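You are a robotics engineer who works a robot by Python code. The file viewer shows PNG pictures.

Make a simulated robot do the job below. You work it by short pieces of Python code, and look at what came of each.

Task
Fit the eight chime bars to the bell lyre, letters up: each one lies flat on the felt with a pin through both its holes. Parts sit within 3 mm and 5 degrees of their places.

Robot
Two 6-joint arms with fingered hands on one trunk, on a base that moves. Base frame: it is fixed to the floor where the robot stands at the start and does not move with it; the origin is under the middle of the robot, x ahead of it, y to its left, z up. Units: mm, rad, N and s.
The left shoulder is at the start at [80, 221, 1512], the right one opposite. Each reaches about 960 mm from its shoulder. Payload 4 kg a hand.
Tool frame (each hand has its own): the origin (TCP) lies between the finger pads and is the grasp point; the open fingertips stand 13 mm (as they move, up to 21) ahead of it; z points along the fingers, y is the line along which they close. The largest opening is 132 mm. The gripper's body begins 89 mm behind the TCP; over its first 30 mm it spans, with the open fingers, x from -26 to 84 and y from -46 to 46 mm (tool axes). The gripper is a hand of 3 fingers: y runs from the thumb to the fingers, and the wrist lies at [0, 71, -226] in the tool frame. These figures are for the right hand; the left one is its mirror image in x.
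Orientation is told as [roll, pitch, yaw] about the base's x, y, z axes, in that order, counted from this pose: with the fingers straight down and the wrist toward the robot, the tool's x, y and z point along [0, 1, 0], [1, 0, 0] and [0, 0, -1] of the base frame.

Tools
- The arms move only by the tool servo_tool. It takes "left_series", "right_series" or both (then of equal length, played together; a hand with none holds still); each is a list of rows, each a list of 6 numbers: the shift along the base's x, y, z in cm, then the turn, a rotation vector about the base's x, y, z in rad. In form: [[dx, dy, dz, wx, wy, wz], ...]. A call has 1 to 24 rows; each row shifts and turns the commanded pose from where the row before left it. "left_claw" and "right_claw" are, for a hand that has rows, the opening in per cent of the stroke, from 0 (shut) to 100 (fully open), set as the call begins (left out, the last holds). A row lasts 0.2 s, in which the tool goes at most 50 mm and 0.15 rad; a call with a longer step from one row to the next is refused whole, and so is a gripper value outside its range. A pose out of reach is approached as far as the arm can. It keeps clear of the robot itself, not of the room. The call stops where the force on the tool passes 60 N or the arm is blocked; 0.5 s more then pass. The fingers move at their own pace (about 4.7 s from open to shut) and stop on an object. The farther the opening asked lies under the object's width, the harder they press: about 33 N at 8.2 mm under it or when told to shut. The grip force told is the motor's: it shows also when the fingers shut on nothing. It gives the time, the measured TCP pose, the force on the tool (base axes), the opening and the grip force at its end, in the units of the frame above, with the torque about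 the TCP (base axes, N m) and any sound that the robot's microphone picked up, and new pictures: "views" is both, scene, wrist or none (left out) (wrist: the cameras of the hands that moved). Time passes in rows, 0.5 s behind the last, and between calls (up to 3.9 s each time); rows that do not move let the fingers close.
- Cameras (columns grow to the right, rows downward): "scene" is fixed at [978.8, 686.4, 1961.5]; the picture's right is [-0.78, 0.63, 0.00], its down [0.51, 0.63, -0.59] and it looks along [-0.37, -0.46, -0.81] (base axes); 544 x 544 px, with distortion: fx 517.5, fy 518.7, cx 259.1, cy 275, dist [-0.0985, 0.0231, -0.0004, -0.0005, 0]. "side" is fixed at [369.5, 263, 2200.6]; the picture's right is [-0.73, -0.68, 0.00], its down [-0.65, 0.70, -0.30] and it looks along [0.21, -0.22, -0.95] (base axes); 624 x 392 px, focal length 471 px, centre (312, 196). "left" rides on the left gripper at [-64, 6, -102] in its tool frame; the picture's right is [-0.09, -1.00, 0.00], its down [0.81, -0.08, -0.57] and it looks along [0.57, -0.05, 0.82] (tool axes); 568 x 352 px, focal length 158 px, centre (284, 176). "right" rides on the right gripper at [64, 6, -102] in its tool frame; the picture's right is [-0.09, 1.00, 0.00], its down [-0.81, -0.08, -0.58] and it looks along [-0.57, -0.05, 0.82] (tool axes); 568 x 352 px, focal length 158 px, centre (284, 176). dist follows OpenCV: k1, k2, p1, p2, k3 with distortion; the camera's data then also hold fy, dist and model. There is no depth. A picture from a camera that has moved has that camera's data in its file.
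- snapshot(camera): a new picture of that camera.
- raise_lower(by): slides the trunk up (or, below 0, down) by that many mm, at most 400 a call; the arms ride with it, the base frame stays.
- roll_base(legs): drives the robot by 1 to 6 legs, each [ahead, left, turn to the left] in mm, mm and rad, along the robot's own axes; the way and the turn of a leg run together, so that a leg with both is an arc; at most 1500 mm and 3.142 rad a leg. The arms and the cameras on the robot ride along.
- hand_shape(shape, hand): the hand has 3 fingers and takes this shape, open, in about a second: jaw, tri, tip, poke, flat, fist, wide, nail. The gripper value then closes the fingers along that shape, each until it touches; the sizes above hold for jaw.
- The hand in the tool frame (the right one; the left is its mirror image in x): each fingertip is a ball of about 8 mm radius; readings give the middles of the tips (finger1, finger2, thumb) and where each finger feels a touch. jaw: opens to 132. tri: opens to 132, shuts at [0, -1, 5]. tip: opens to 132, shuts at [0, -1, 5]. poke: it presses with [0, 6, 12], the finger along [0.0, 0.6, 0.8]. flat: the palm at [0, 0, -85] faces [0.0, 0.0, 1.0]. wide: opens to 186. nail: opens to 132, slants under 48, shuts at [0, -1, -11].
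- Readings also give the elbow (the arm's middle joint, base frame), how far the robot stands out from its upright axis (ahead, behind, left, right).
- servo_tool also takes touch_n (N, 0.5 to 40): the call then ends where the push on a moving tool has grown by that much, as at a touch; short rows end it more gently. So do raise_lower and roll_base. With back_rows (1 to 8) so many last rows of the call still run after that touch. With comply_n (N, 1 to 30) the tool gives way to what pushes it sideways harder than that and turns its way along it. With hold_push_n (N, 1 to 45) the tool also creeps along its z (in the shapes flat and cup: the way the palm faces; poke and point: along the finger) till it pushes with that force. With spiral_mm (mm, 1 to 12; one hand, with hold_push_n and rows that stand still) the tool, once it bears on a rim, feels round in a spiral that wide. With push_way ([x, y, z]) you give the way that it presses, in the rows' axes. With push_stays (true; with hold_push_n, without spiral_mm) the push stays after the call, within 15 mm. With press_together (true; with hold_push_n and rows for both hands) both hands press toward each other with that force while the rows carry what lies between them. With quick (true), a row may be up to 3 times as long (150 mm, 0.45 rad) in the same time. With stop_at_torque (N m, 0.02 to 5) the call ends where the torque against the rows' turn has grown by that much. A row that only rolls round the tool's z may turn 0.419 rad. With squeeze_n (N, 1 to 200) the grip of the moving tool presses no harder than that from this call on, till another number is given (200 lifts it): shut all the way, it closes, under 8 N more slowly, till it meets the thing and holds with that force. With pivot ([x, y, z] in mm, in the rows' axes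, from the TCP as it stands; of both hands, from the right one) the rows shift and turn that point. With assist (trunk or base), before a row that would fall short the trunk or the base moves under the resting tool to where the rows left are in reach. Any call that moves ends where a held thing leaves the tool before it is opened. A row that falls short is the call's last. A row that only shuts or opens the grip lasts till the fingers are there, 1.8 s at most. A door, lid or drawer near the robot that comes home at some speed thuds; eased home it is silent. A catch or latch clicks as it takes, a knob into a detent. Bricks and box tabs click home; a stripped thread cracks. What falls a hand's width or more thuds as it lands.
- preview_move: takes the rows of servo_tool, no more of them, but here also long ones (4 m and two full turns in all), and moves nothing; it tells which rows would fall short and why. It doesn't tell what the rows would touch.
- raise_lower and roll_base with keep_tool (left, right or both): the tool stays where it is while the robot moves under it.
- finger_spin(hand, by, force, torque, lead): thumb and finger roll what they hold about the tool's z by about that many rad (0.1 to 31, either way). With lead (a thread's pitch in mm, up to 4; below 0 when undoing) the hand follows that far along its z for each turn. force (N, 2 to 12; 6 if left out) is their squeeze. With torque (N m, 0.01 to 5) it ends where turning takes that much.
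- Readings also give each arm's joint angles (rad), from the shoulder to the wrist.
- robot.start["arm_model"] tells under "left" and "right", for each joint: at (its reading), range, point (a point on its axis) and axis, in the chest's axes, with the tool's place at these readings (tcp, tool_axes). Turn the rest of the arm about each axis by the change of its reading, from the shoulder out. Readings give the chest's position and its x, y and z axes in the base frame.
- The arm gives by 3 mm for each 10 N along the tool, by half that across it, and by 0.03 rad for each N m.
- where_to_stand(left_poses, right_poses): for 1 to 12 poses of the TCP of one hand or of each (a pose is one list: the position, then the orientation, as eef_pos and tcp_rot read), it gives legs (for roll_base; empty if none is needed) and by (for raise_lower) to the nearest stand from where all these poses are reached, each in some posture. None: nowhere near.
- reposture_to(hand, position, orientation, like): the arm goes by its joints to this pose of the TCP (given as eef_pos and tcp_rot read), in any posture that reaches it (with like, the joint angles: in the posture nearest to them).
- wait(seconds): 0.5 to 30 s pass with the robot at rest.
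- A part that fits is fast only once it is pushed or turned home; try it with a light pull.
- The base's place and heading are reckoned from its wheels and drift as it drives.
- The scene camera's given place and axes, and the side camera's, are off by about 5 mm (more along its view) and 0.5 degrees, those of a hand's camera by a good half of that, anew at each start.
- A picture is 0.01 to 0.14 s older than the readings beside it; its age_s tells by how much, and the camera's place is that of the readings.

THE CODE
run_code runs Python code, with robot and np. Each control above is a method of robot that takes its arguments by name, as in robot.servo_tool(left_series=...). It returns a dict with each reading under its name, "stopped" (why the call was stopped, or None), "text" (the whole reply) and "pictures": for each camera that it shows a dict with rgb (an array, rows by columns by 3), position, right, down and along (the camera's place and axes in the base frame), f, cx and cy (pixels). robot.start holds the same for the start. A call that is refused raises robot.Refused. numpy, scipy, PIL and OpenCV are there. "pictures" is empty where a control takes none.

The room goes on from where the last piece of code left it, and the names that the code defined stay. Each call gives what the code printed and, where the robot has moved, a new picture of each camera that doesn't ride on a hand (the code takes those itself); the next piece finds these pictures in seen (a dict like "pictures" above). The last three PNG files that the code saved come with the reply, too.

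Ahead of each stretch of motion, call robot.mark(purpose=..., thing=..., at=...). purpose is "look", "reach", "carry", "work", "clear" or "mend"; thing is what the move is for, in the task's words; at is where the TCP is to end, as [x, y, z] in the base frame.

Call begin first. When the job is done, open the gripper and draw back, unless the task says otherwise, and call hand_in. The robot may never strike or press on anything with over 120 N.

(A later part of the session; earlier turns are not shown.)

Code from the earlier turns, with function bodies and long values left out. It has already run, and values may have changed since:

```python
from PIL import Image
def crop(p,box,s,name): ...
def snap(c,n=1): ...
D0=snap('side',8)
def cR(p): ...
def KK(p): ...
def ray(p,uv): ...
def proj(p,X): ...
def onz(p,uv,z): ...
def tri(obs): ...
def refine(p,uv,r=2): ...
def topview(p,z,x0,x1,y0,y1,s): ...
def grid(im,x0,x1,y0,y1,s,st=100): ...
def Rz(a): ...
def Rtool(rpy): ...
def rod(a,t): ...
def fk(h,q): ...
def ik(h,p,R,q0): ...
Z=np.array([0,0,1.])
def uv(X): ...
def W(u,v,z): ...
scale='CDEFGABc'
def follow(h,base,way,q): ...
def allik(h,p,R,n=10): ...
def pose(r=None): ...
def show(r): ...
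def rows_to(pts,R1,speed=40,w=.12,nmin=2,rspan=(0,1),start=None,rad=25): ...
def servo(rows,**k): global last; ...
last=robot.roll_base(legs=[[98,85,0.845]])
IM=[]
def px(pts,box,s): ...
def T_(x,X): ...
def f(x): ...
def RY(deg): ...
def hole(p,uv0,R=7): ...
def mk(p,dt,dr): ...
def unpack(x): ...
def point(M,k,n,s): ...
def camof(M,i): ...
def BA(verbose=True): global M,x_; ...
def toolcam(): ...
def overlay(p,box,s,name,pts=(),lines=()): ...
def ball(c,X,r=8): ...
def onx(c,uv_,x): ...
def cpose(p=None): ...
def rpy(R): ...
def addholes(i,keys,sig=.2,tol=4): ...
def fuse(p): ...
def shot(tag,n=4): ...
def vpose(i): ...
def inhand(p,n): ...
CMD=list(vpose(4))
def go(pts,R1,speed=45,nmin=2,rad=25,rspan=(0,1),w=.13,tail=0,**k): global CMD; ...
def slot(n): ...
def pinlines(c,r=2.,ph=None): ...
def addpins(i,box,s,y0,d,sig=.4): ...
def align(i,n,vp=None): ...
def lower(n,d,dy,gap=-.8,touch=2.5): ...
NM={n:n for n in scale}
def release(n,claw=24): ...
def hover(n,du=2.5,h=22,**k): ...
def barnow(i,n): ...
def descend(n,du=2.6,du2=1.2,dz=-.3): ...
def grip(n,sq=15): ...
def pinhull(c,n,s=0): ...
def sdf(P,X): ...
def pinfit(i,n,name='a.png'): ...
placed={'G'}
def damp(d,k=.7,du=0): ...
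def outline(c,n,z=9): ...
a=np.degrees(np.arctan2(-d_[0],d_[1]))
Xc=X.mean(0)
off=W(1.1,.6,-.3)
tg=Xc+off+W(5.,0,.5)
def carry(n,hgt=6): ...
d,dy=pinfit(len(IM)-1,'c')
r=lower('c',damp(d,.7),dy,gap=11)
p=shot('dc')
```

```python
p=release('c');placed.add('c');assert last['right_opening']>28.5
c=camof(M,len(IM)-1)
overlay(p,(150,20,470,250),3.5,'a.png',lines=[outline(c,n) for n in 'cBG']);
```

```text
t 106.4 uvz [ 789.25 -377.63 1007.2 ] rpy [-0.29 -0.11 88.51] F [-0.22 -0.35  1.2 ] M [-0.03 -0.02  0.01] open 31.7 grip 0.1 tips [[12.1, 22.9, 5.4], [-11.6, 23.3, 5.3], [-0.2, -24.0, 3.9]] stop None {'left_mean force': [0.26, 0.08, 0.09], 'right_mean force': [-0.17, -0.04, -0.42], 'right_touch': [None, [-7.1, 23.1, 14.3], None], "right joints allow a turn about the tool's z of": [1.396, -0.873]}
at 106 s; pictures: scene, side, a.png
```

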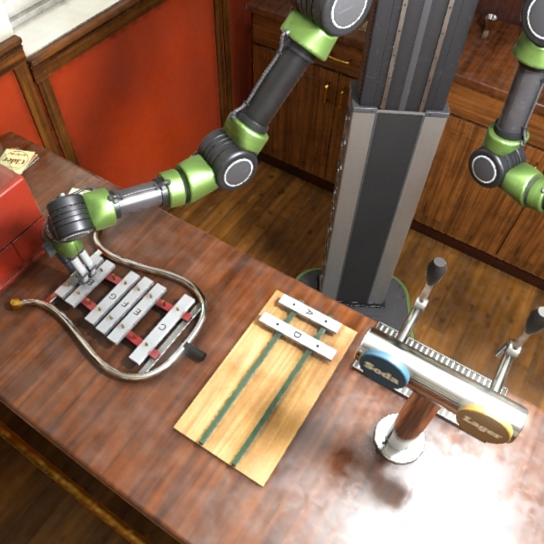

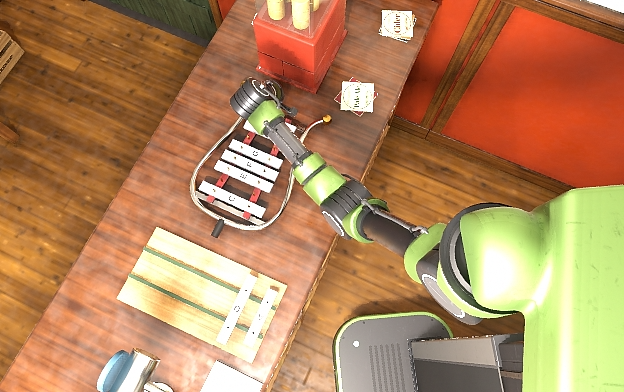

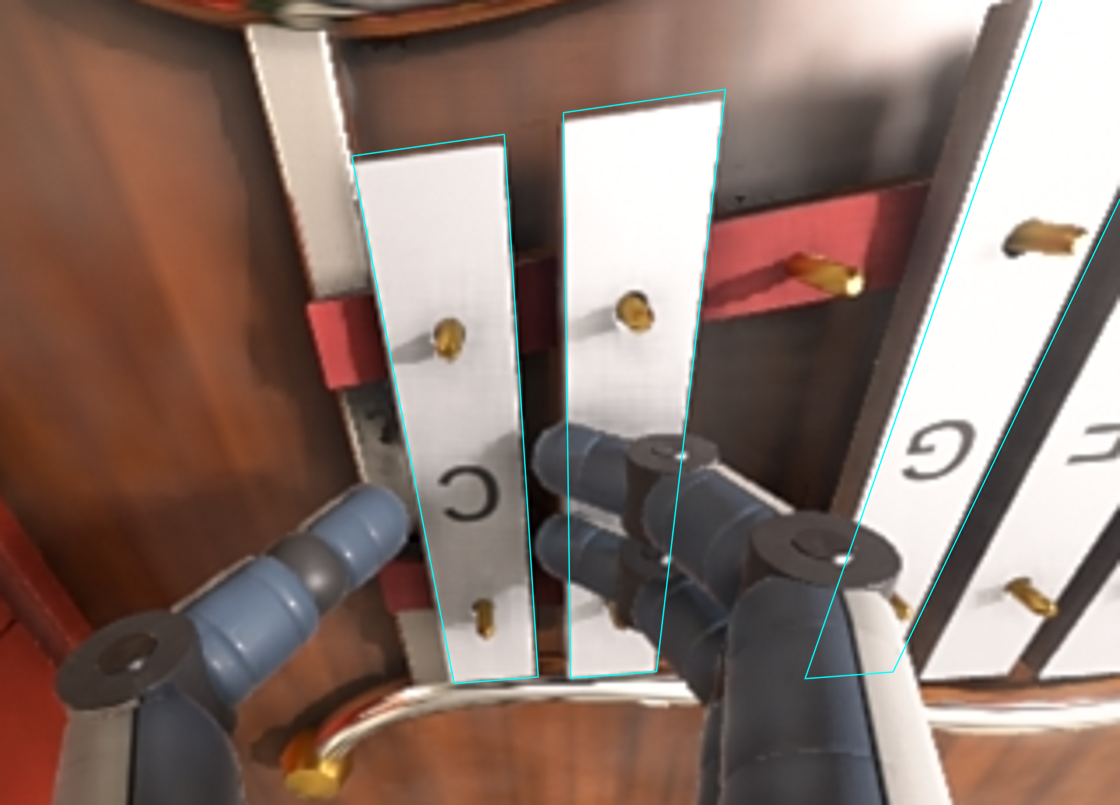

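```python
def descend(n,dz=.5):
    i=len(IM)-1;X,a=barnow(i,n);c,R=vpose(i);off=CMD[0]-c;print('cmd-vis',uv(off))
    assert np.linalg.norm(uv(X)[:2]-M['bar'][scale.index(n)][:2])<5 and abs(a)<3
    tg=X+off+W(-.2,0,dz)
    robot.mark(purpose='reach',thing='chime bar '+NM[n],at=tg.tolist())
    return go([X+off+W(-.2,0,15),tg],RY(180+a),speed=5,rad=3,touch_n=4)
p=hover('D',du=1.2,tail=1)
r=descend('D');assert not r['stopped']
p=grip('D');crop(p,(184,0,384,260),3,'c.png')
h,_=inhand(p,'D');assert 20<last['right_opening']<26 and -3<h[0,2]<1.5
p=carry('D');d,dy=pinfit(len(IM)-1,'D')
```

```text
t 112.1 uvz [ 646.99  125.18 1013.8 ] rpy [  -0.34   -0.11 -179.46] F [ 0.57 -0.82 -0.7 ] M [ 0.01 -0.03  0.03] open 31.2 grip 0.1 tips [[12.1, 22.9, 5.4], [-12.8, 23.6, 5.6], [0.3, -24.9, 4.8]] stop None {"right joints allow a turn about the tool's z of": [1.047, -0.175]}
   err [-0.61 -0.77  1.21] [0.32 0.21 0.2 ] rows 23
D at [646.61 126.18 990.61] 0.39 spacing 99.3 model [646.57 126.17   0.24] 99.0
cmd-vis [ 0.61  0.77 -1.21]
t 113.8 uvz [645.12 125.59 991.1 ] rpy [  -0.34   -0.11 -179.46] F [-0.54 -0.03  0.9 ] M [ 0.    0.01 -0.02] open 31.2 grip 0.0 tips [[12.1, 22.9, 5.4], [-12.8, 23.6, 5.6], [0.3, -24.9, 4.8]] stop None {"right joints allow a turn about the tool's z of": [1.222, -0.349]}
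   err [-1.25 -1.92  0.89] [0.27 0.19 0.02] rows 6
t 115.0 uvz [645.31 125.84 990.8 ] rpy [  -0.34   -0.11 -179.46] F [-0.16  0.79  0.  ] M [-0.01 -0.01 -0.03] open 22.3 grip 15.2 tips [[12.2, 19.2, 5.3], [-11.6, 19.4, 5.4], [0.4, -18.1, 4.3]] stop None {'left_mean force': [-0.27, -0.03, -0.03], 'right_mean force': [-0.01, 0.28, -0.1], 'right_touch': [[12.1, 14.4, 5.2], [-11.5, 14.0, 5.1], [0.2, -12.3, 4.3]], "right joints allow a turn about the tool's z of": [1.222, -0.349]}
in hand [ 49.73   1.29  -0.63 -49.29   0.3   -0.63]
t 119.9 uvz [ 791.84 -163.61 1022.7 ] rpy [-0.11 -0.   90.4 ] F [-0.44  0.57 -1.2 ] M [-0.03  0.03  0.01] open 22.1 grip 15.2 tips [[12.2, 19.2, 5.3], [-11.6, 19.4, 5.4], [-0.4, -18.9, 3.9]] stop None {'right_touch': [[11.7, 13.9, 4.3], [-11.0, 14.0, 4.9], [-0.7, -11.7, 3.5]], "right joints allow a turn about the tool's z of": [0.349, -1.222]}
   err [ 0.57 -2.11  1.25] [-0.01 -0.16  0.05] rows 21
pin fit shift [-1.49 -0.13  0.02]
vpose [ 790.71 -163.5  1022.5 ] [-0.16  0.01 90.27] in hand [ 49.67   1.26  -0.29 -49.34   0.4   -0.29] 
 pin top - hole top [  0.07   1.   -15.89   0.07   0.77 -16.16] dyaw -0.13
at 120 s; pictures: scene, side, c.png, a.png
```

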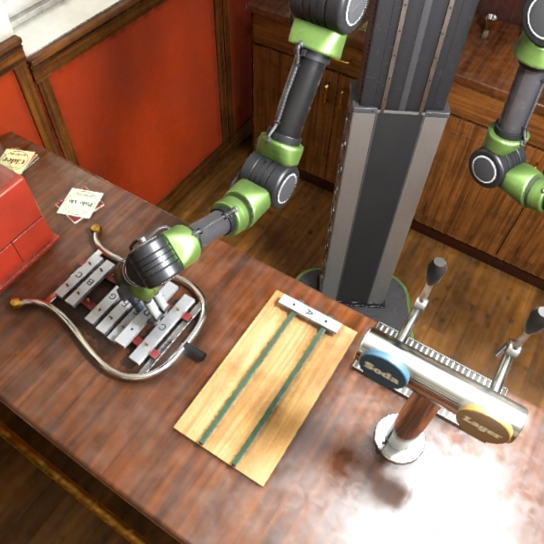

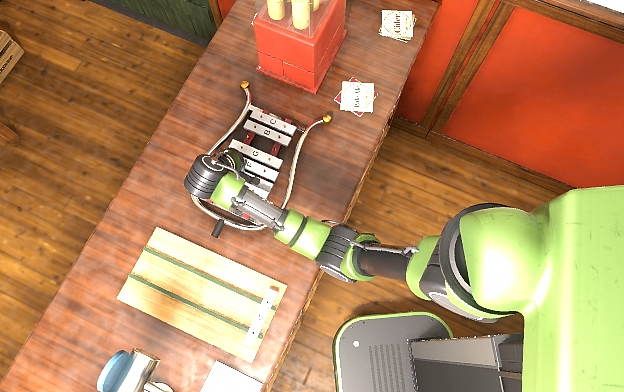

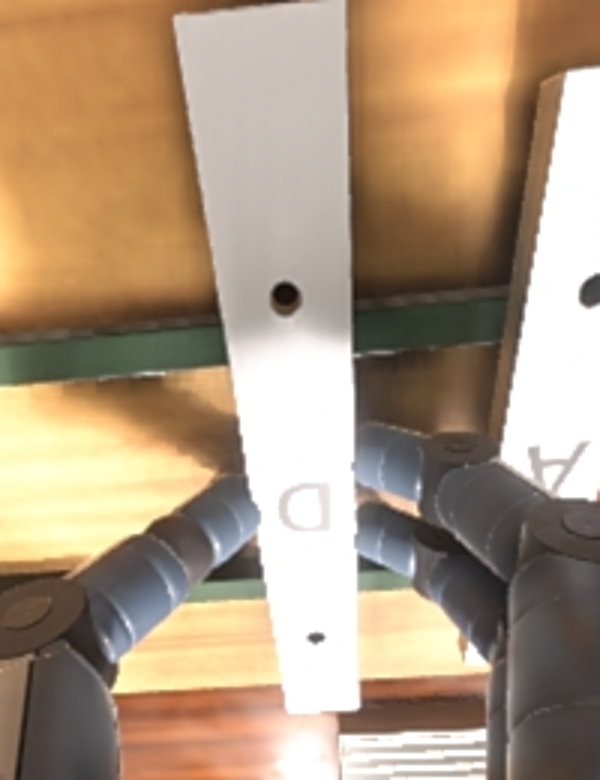

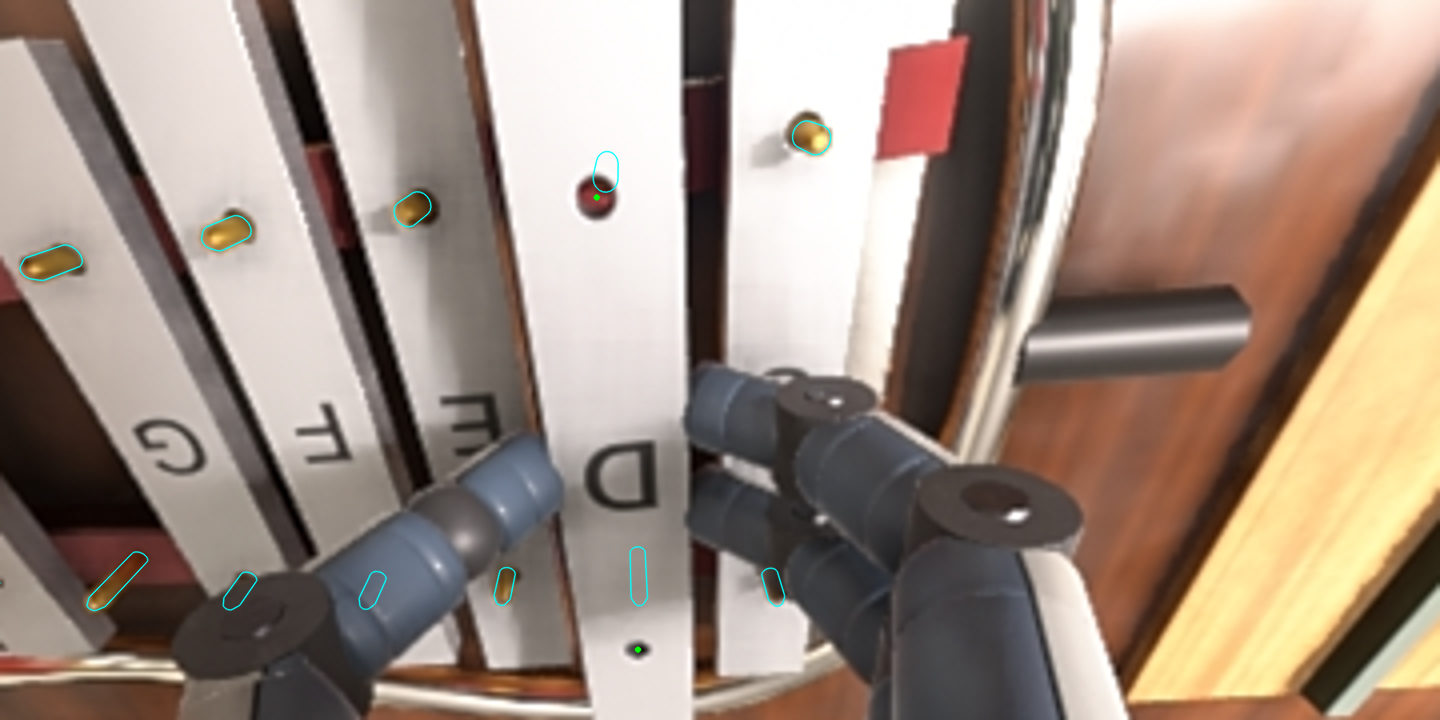

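```python
r=lower('D',damp(d,.8),dy,gap=12)
p=shot('dD');crop(p,(184,40,384,250),4,'a.png')
```

```text
t 121.4 uvz [ 790.92 -161.3  1006.1 ] rpy [-0.11 -0.   90.4 ] F [-0.35  0.54 -1.1 ] M [0.01 0.01 0.01] open 21.5 grip 15.0 tips [[12.2, 19.2, 5.3], [-12.0, 17.8, 5.0], [-0.4, -18.9, 3.9]] stop None {'right_touch': [[12.4, 13.1, 5.0], [-10.7, 12.9, 4.6], [0.1, -13.3, 5.1]], "right joints allow a turn about the tool's z of": [0.524, -1.222]}
   err [-0.39 -0.93  0.13] [ 0.01 -0.14  0.08] rows 6
at 121 s; pictures: scene, side, a.png
```

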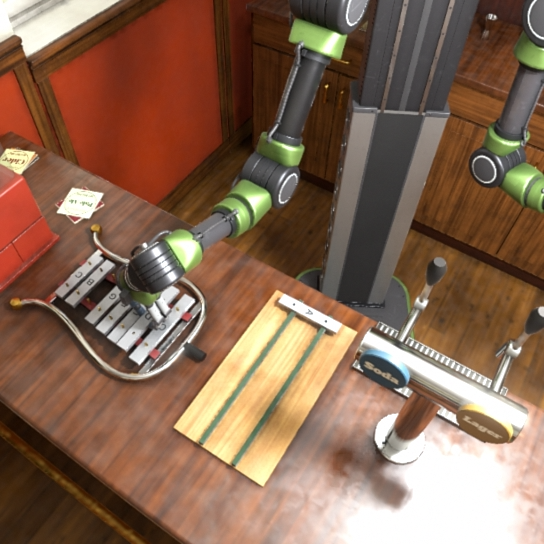

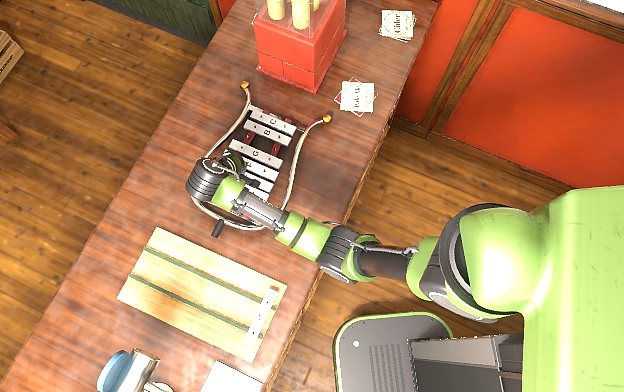

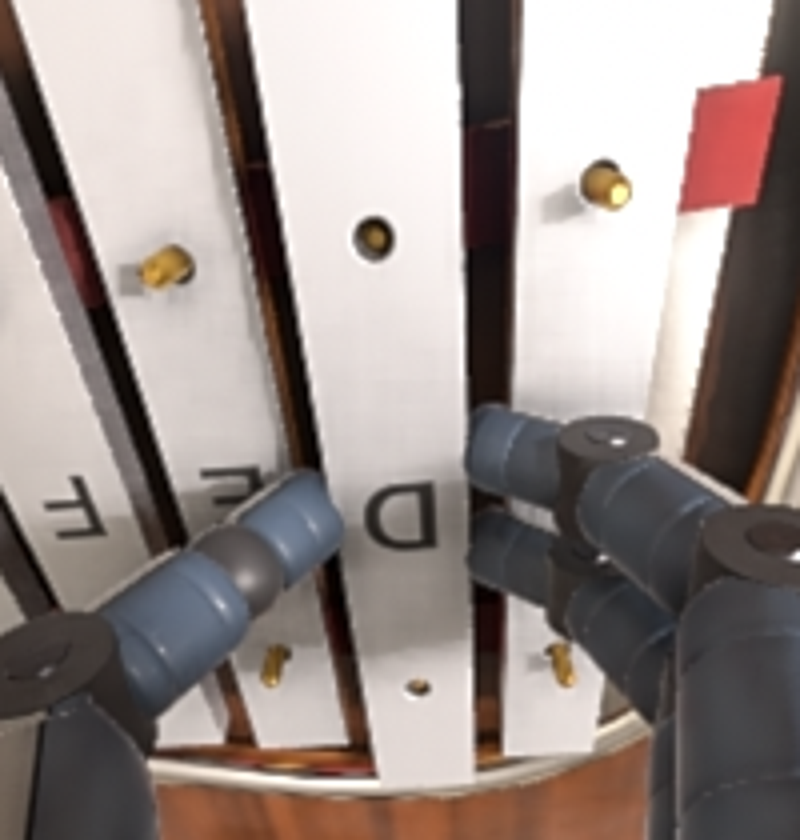

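```python
p=release('D');placed.add('D');assert last['right_opening']>28.5
c=camof(M,len(IM)-1)
overlay(p,(130,0,450,250),3.5,'a.png',lines=[outline(c,n) for n in 'CDEF']);
```

```text
t 122.8 uvz [ 790.51 -160.32 1006.5 ] rpy [-0.11 -0.   90.4 ] F [-1.3   1.17  2.6 ] M [-0.01  0.   -0.05] open 30.0 grip 0.0 tips [[12.1, 23.2, 4.4], [-11.6, 23.1, 4.5], [-0.3, -23.5, 3.9]] stop None {'left_mean force': [-0.42, 0.11, -0.28], 'right_mean force': [-0.33, 1.22, 1.05], 'right_touch': [None, [-16.6, 22.7, 13.5], [5.3, -25.4, 14.2]], "right joints allow a turn about the tool's z of": [0.524, -1.222]}
at 123 s; pictures: scene, side, a.png
```

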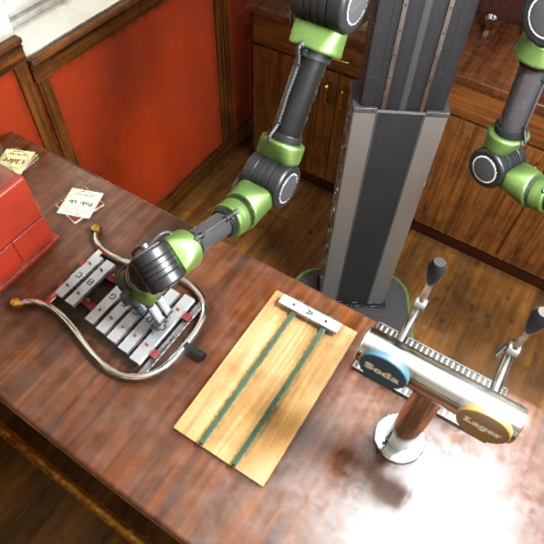

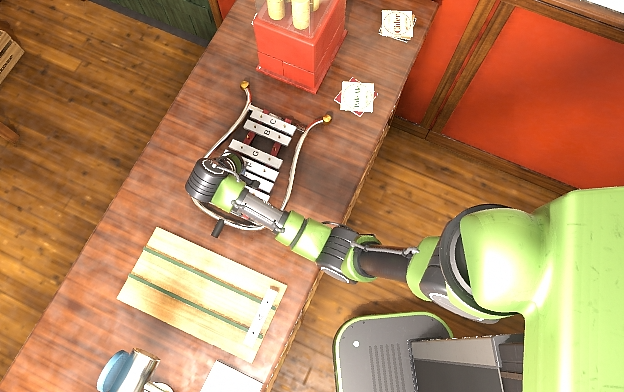

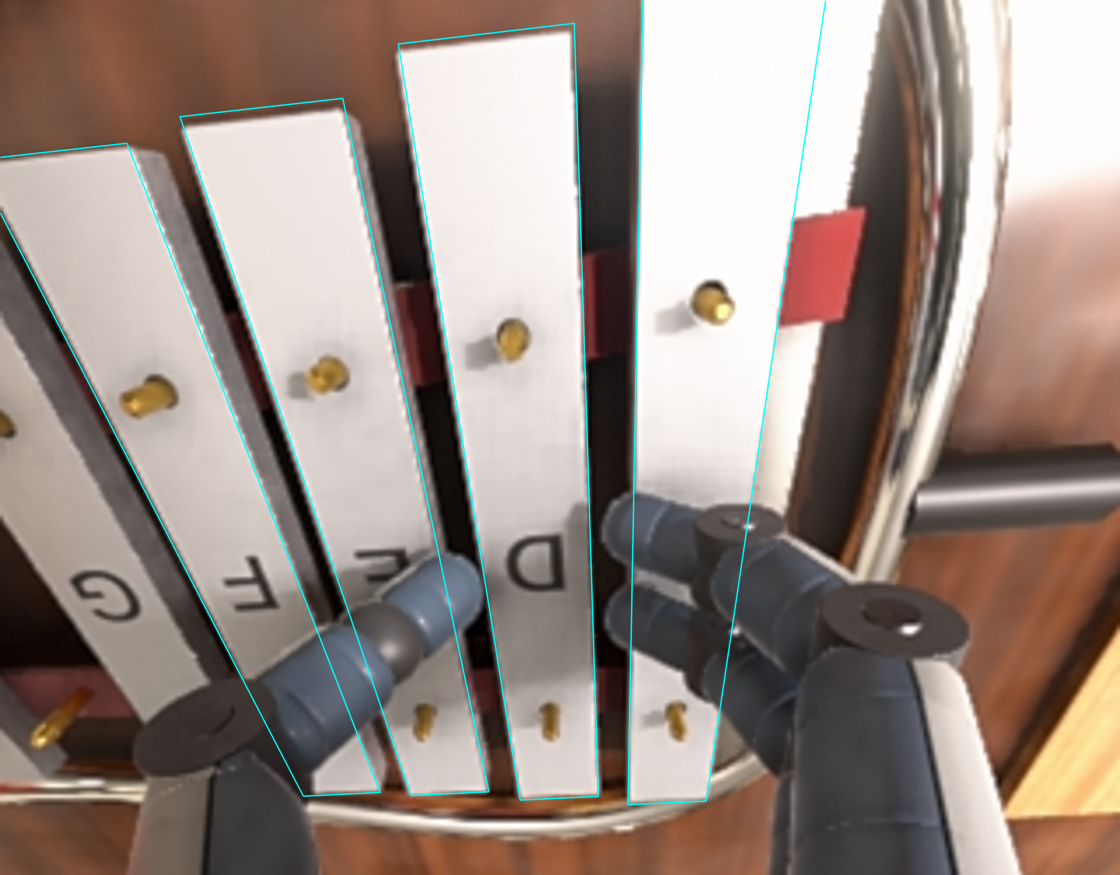

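```python
p=hover('A',du=1.2,tail=1)
r=descend('A');assert not r['stopped']
p=grip('A');crop(p,(184,0,384,260),3,'c.png')
h,_=inhand(p,'A');assert 20<last['right_opening']<26 and -3<h[0,2]<1.5
p=carry('A');d,dy=pinfit(len(IM)-1,'A')
```

```text
t 128.2 uvz [ 583.18  120.27 1013.5 ] rpy [  -0.34   -0.29 -179.57] F [-0.32  0.32  0.1 ] M [ 0.01 -0.03 -0.01] open 33.2 grip 0.1 tips [[12.1, 23.2, 4.4], [-11.3, 24.5, 5.7], [0.1, -25.5, 4.3]] stop None {"right joints allow a turn about the tool's z of": [1.047, -0.349]}
   err [-1.42 -0.82  0.76] [ 0.34  0.41 -0.2 ] rows 22
A at [583.79 120.03 990.61] 0.25 spacing 81.1 model [583.69 120.88   0.49] 80.7
cmd-vis [ 1.42  0.82 -0.76]
t 129.8 uvz [584.35 119.67 989.7 ] rpy [  -0.34   -0.29 -179.57] F [-0.54 -0.98  0.8 ] M [-0.   -0.01  0.01] open 33.2 grip 0.1 tips [[12.1, 23.2, 4.4], [-11.3, 24.5, 5.7], [0.1, -25.5, 4.3]] stop None {"right joints allow a turn about the tool's z of": [1.047, -0.349]}
   err [-0.77 -1.59 -0.07] [0.36 0.48 0.15] rows 6
t 131.1 uvz [584.25 119.7  989.4 ] rpy [  -0.34   -0.29 -179.57] F [ 0.22  0.35 -0.6 ] M [ 0.01  0.03 -0.01] open 23.2 grip 14.7 tips [[12.3, 18.9, 5.8], [-12.2, 19.5, 4.4], [0.0, -18.6, 3.5]] stop None {'left_mean force': [-0.04, 0.09, 0.21], 'right_mean force': [-0.11, -0.02, -0.08], 'right_touch': [[12.1, 12.4, 5.3], [-12.2, 13.0, 5.2], [0.1, -13.7, 2.8]], "right joints allow a turn about the tool's z of": [1.047, -0.349]}
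in hand [ 39.57   0.33  -0.96 -41.11   0.63  -0.96]
t 136.4 uvz [ 789.71 -305.91 1019.6 ] rpy [-0.06 -0.11 89.55] F [-0.44 -0.06 -1.1 ] M [-0.02 -0.03  0.01] open 22.6 grip 15.0 tips [[11.6, 17.4, 5.2], [-12.0, 18.0, 4.2], [0.1, -19.8, 4.0]] stop None {'right_touch': [[11.8, 13.2, 5.0], [-12.0, 12.9, 5.1], [-0.1, -13.2, 4.3]], "right joints allow a turn about the tool's z of": [0.873, -0.873]}
   err [-0.18 -1.49 -0.09] [ 0.23 -0.15 -0.09] rows 22
pin fit shift [ 0.07 -0.04  1.28]
vpose [ 789.62 -306.13 1022.1 ] [-0.15 -0.23 89.34] in hand [ 39.71  -0.4   -0.8  -40.97   0.13  -0.8 ] 
 pin top - hole top [ -0.54   1.   -16.02  -0.54   0.89 -16.23] dyaw -0.07
at 136 s; pictures: scene, side, c.png, a.png
```

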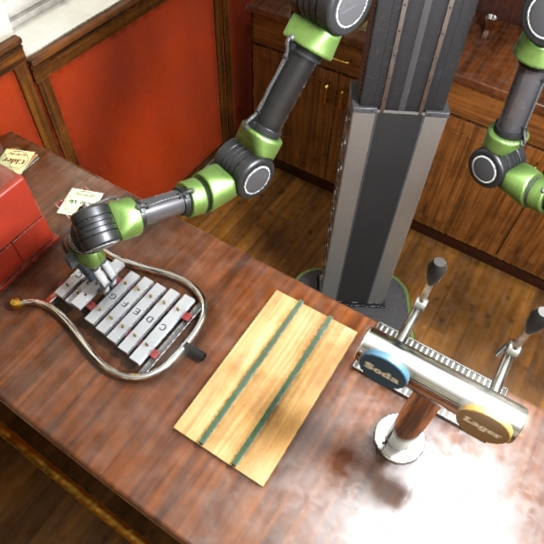

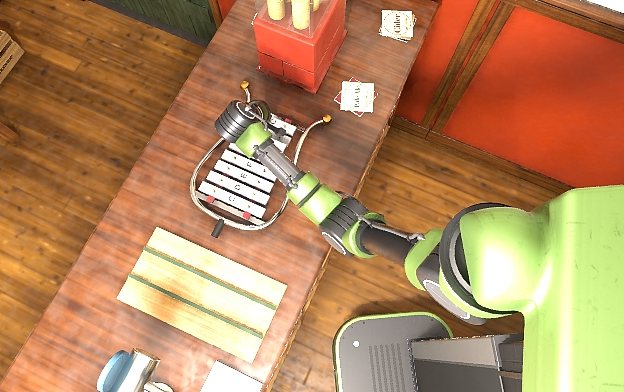

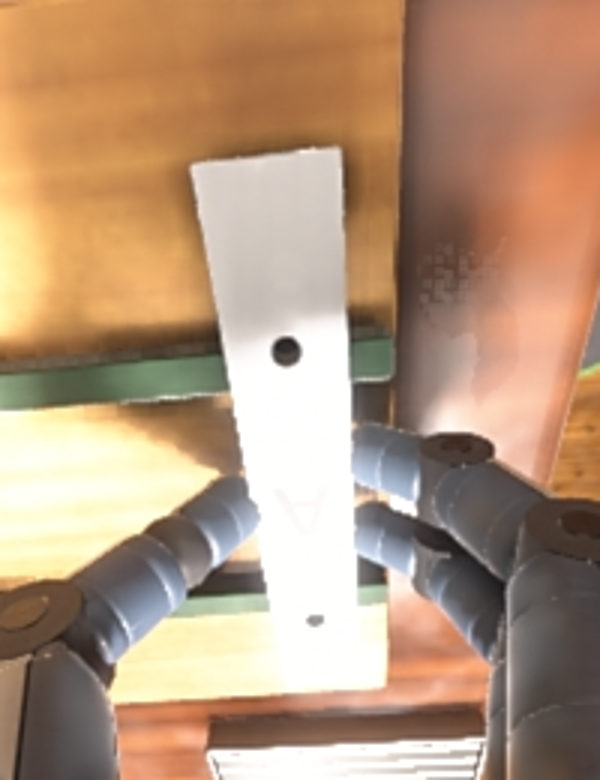

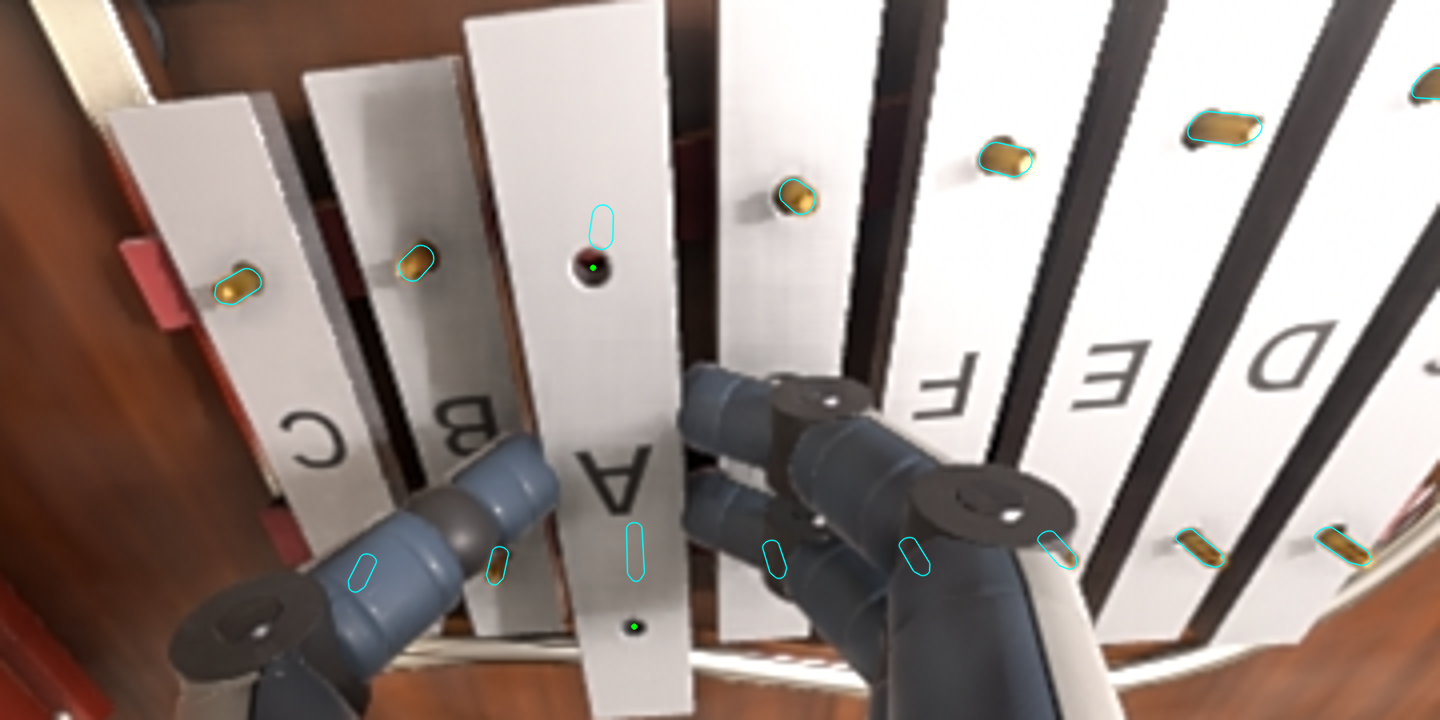

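```python
r=lower('A',damp(d,.8),dy,gap=12.7)
p=shot('dA');crop(p,(184,40,384,250),4,'a.png')
```

```text
t 137.9 uvz [ 787.62 -304.58 1008.4 ] rpy [-0.06 -0.11 89.55] F [-0.28 -0.85 -1.3 ] M [0.03 0.01 0.02] open 22.6 grip 15.4 tips [[11.6, 17.4, 5.2], [-12.0, 18.0, 4.2], [0.1, -19.8, 4.0]] stop None {'right_touch': [[11.4, 12.8, 4.8], [-12.3, 12.4, 5.2], [-0.7, -12.8, 4.2]], "right joints allow a turn about the tool's z of": [0.873, -0.873]}
   err [-0.85 -1.27  1.58] [ 0.15 -0.2   0.12] rows 6
at 138 s; pictures: scene, side, a.png
```

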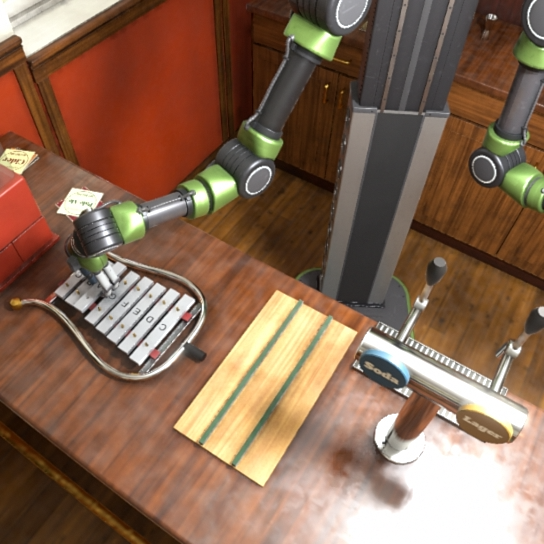

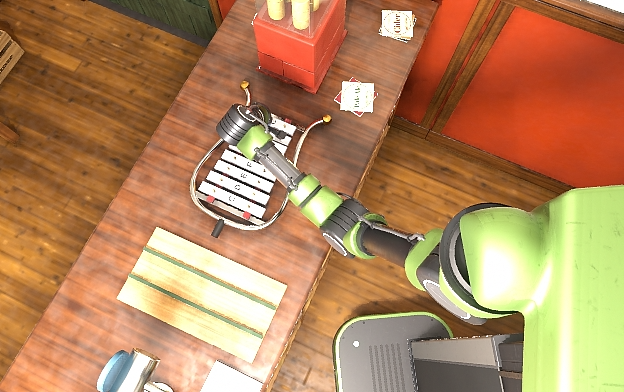

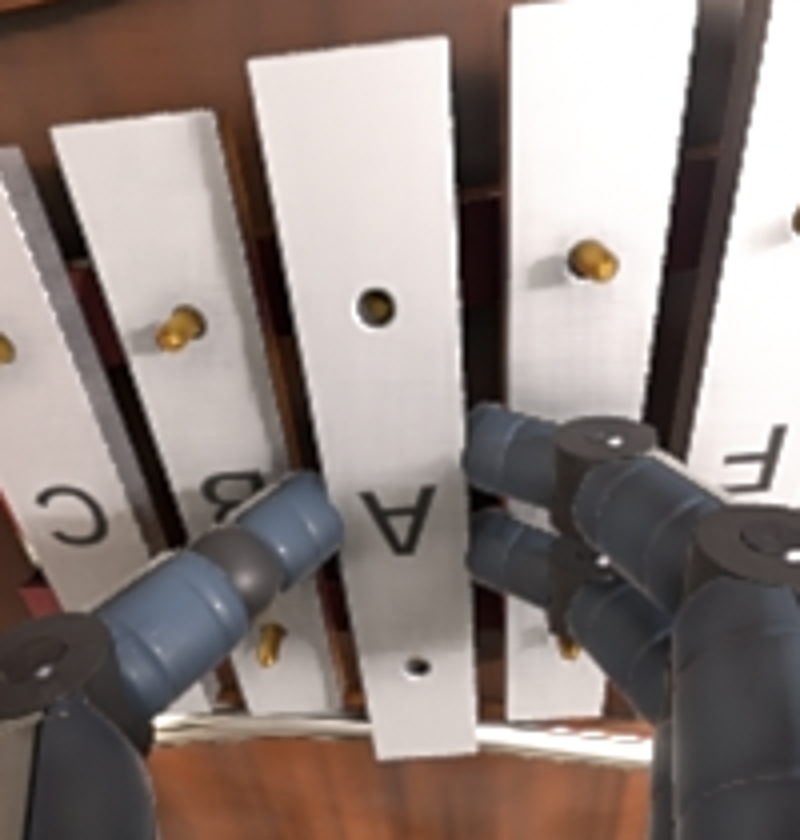

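```python
p=release('A');placed.add('A');assert last['right_opening']>28.5
c=camof(M,len(IM)-1)
overlay(p,(100,0,568,250),3,'a.png',lines=[outline(c,n) for n in scale]);
```

```text
t 139.2 uvz [ 787.4 -304.3 1008.8] rpy [-0.17 -0.11 89.55] F [-0.73  0.03  1.7 ] M [-0.05 -0.03  0.02] open 31.3 grip 0.1 tips [[11.9, 22.4, 5.2], [-12.1, 21.2, 5.0], [-0.1, -23.4, 4.4]] stop None {'left_mean force': [0.1, -0.12, 0.0], 'right_mean force': [0.18, 0.6, 0.17], 'right_touch': [None, None, [1.1, -25.9, 14.1]], "right joints allow a turn about the tool's z of": [0.873, -0.873]}
at 139 s; pictures: scene, side, a.png
```

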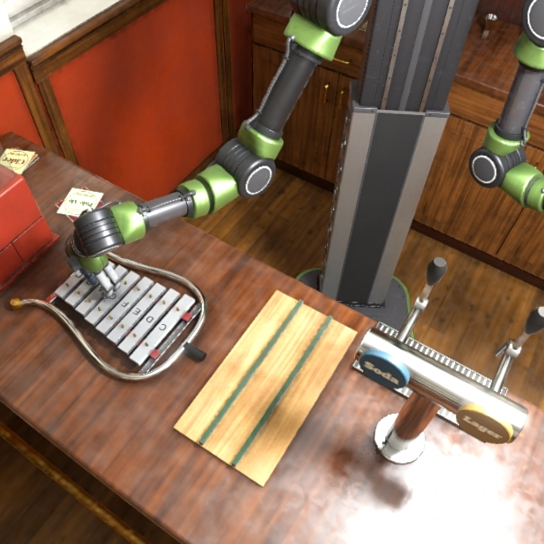

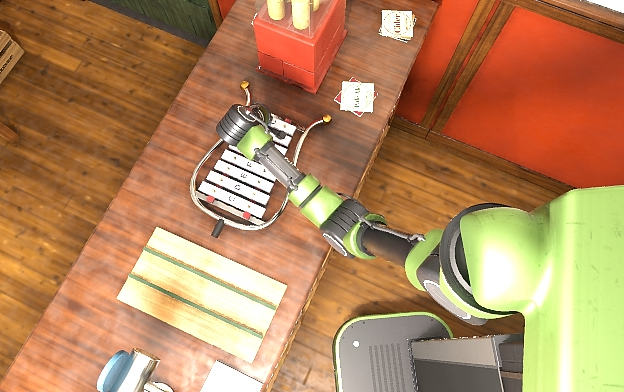

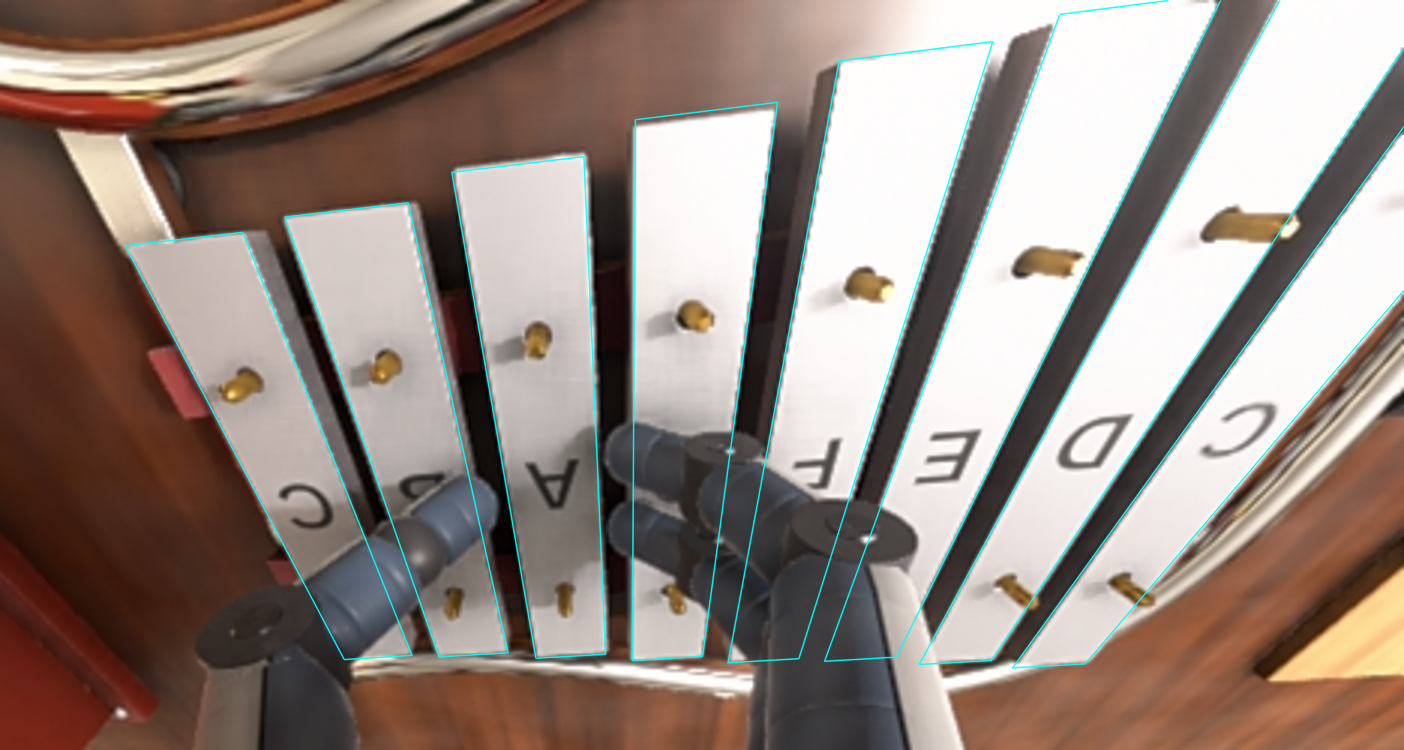

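```python
tg=W(620,-340,1135)
robot.mark(purpose='clear',thing='bell lyre',at=tg.tolist())
go([CMD[0]+70*Z,tg],RY(100),speed=35,rad=40,right_claw=100)
p=shot('end');c=camof(M,len(IM)-1)
overlay(p,(170,120,470,260),4.5,'a.png',lines=[outline(c,n) for n in scale])
S1=snap('scene',4);D1=snap('side',4)
crop(S1,(0,210,220,400),5,'b.png')
Image.fromarray(np.hstack([D0['rgb'][:,90:440],D1['rgb'][:,90:440]])).resize((1400,784),Image.BICUBIC).save('c.png')
```

```text
t 141.8 uvz [ 618.21 -340.86 1135.6 ] rpy [-0.29 -0.4  99.92] F [-0.41  0.66 -0.3 ] M [ 0.02  0.02 -0.02] open 130.5 grip 0.0 tips [[12.2, 74.0, 5.1], [-11.7, 73.3, 5.3], [-0.4, -75.1, 3.6]] stop None {"right joints allow a turn about the tool's z of": [0.524, -0.524]}
   err [-1.56 -0.68  1.1 ] [ 0.4  -0.32 -0.11] rows 10
at 142 s; pictures: scene, side, a.png, b.png, c.png
```

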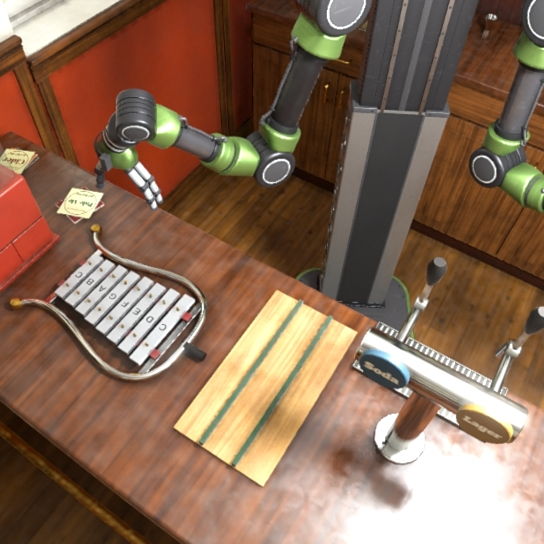

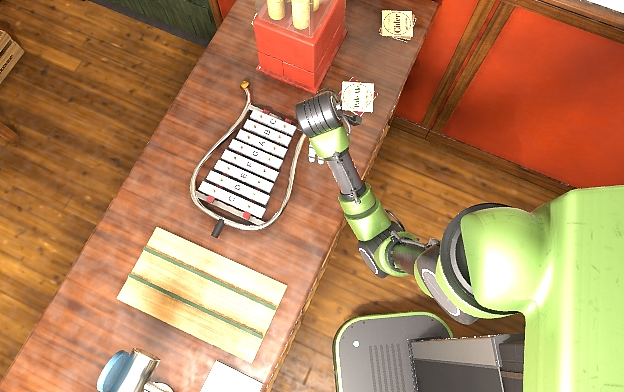

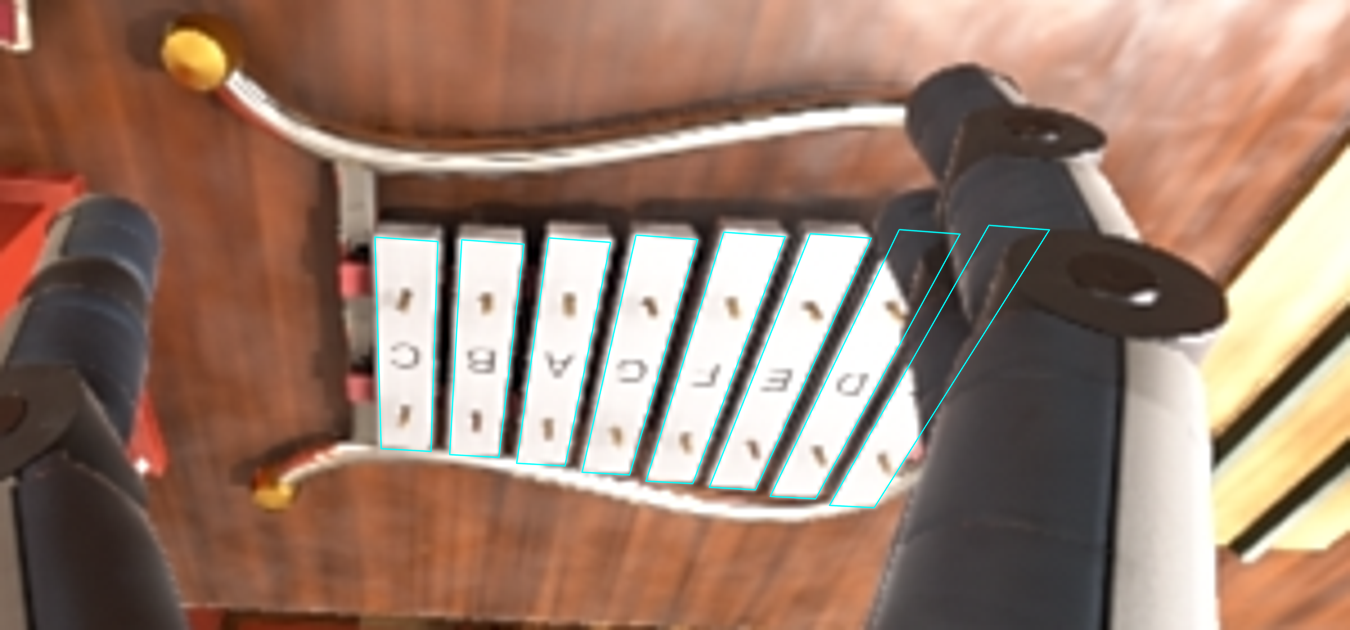

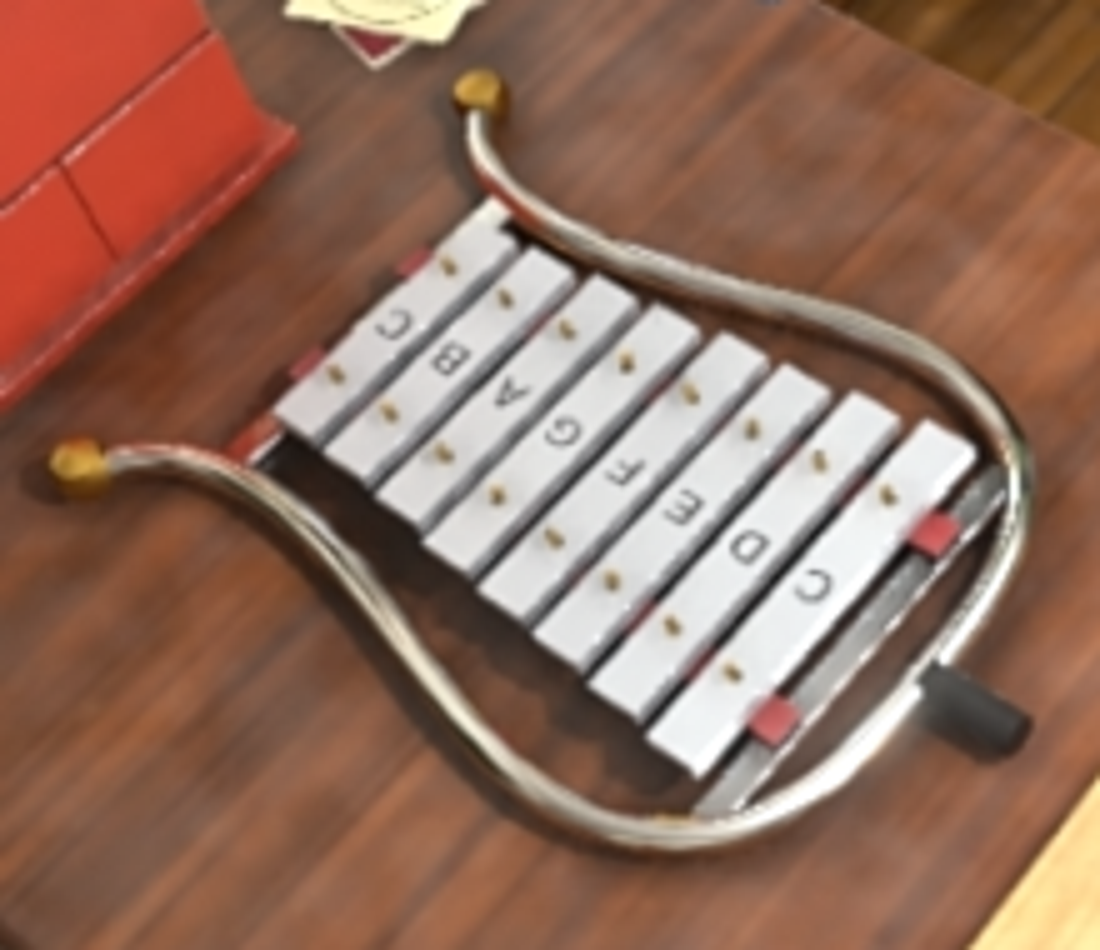

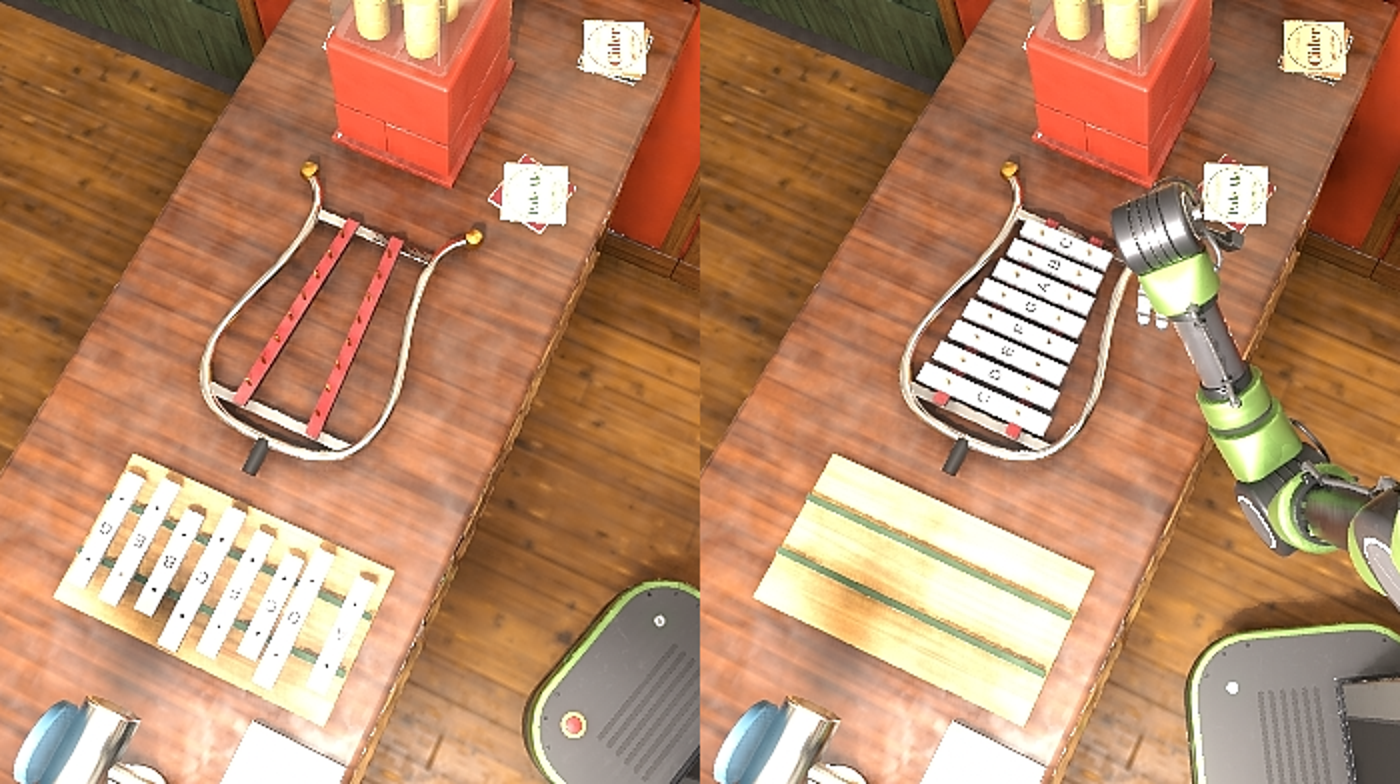

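Request:
hand_in()

```text
Handed in.
```

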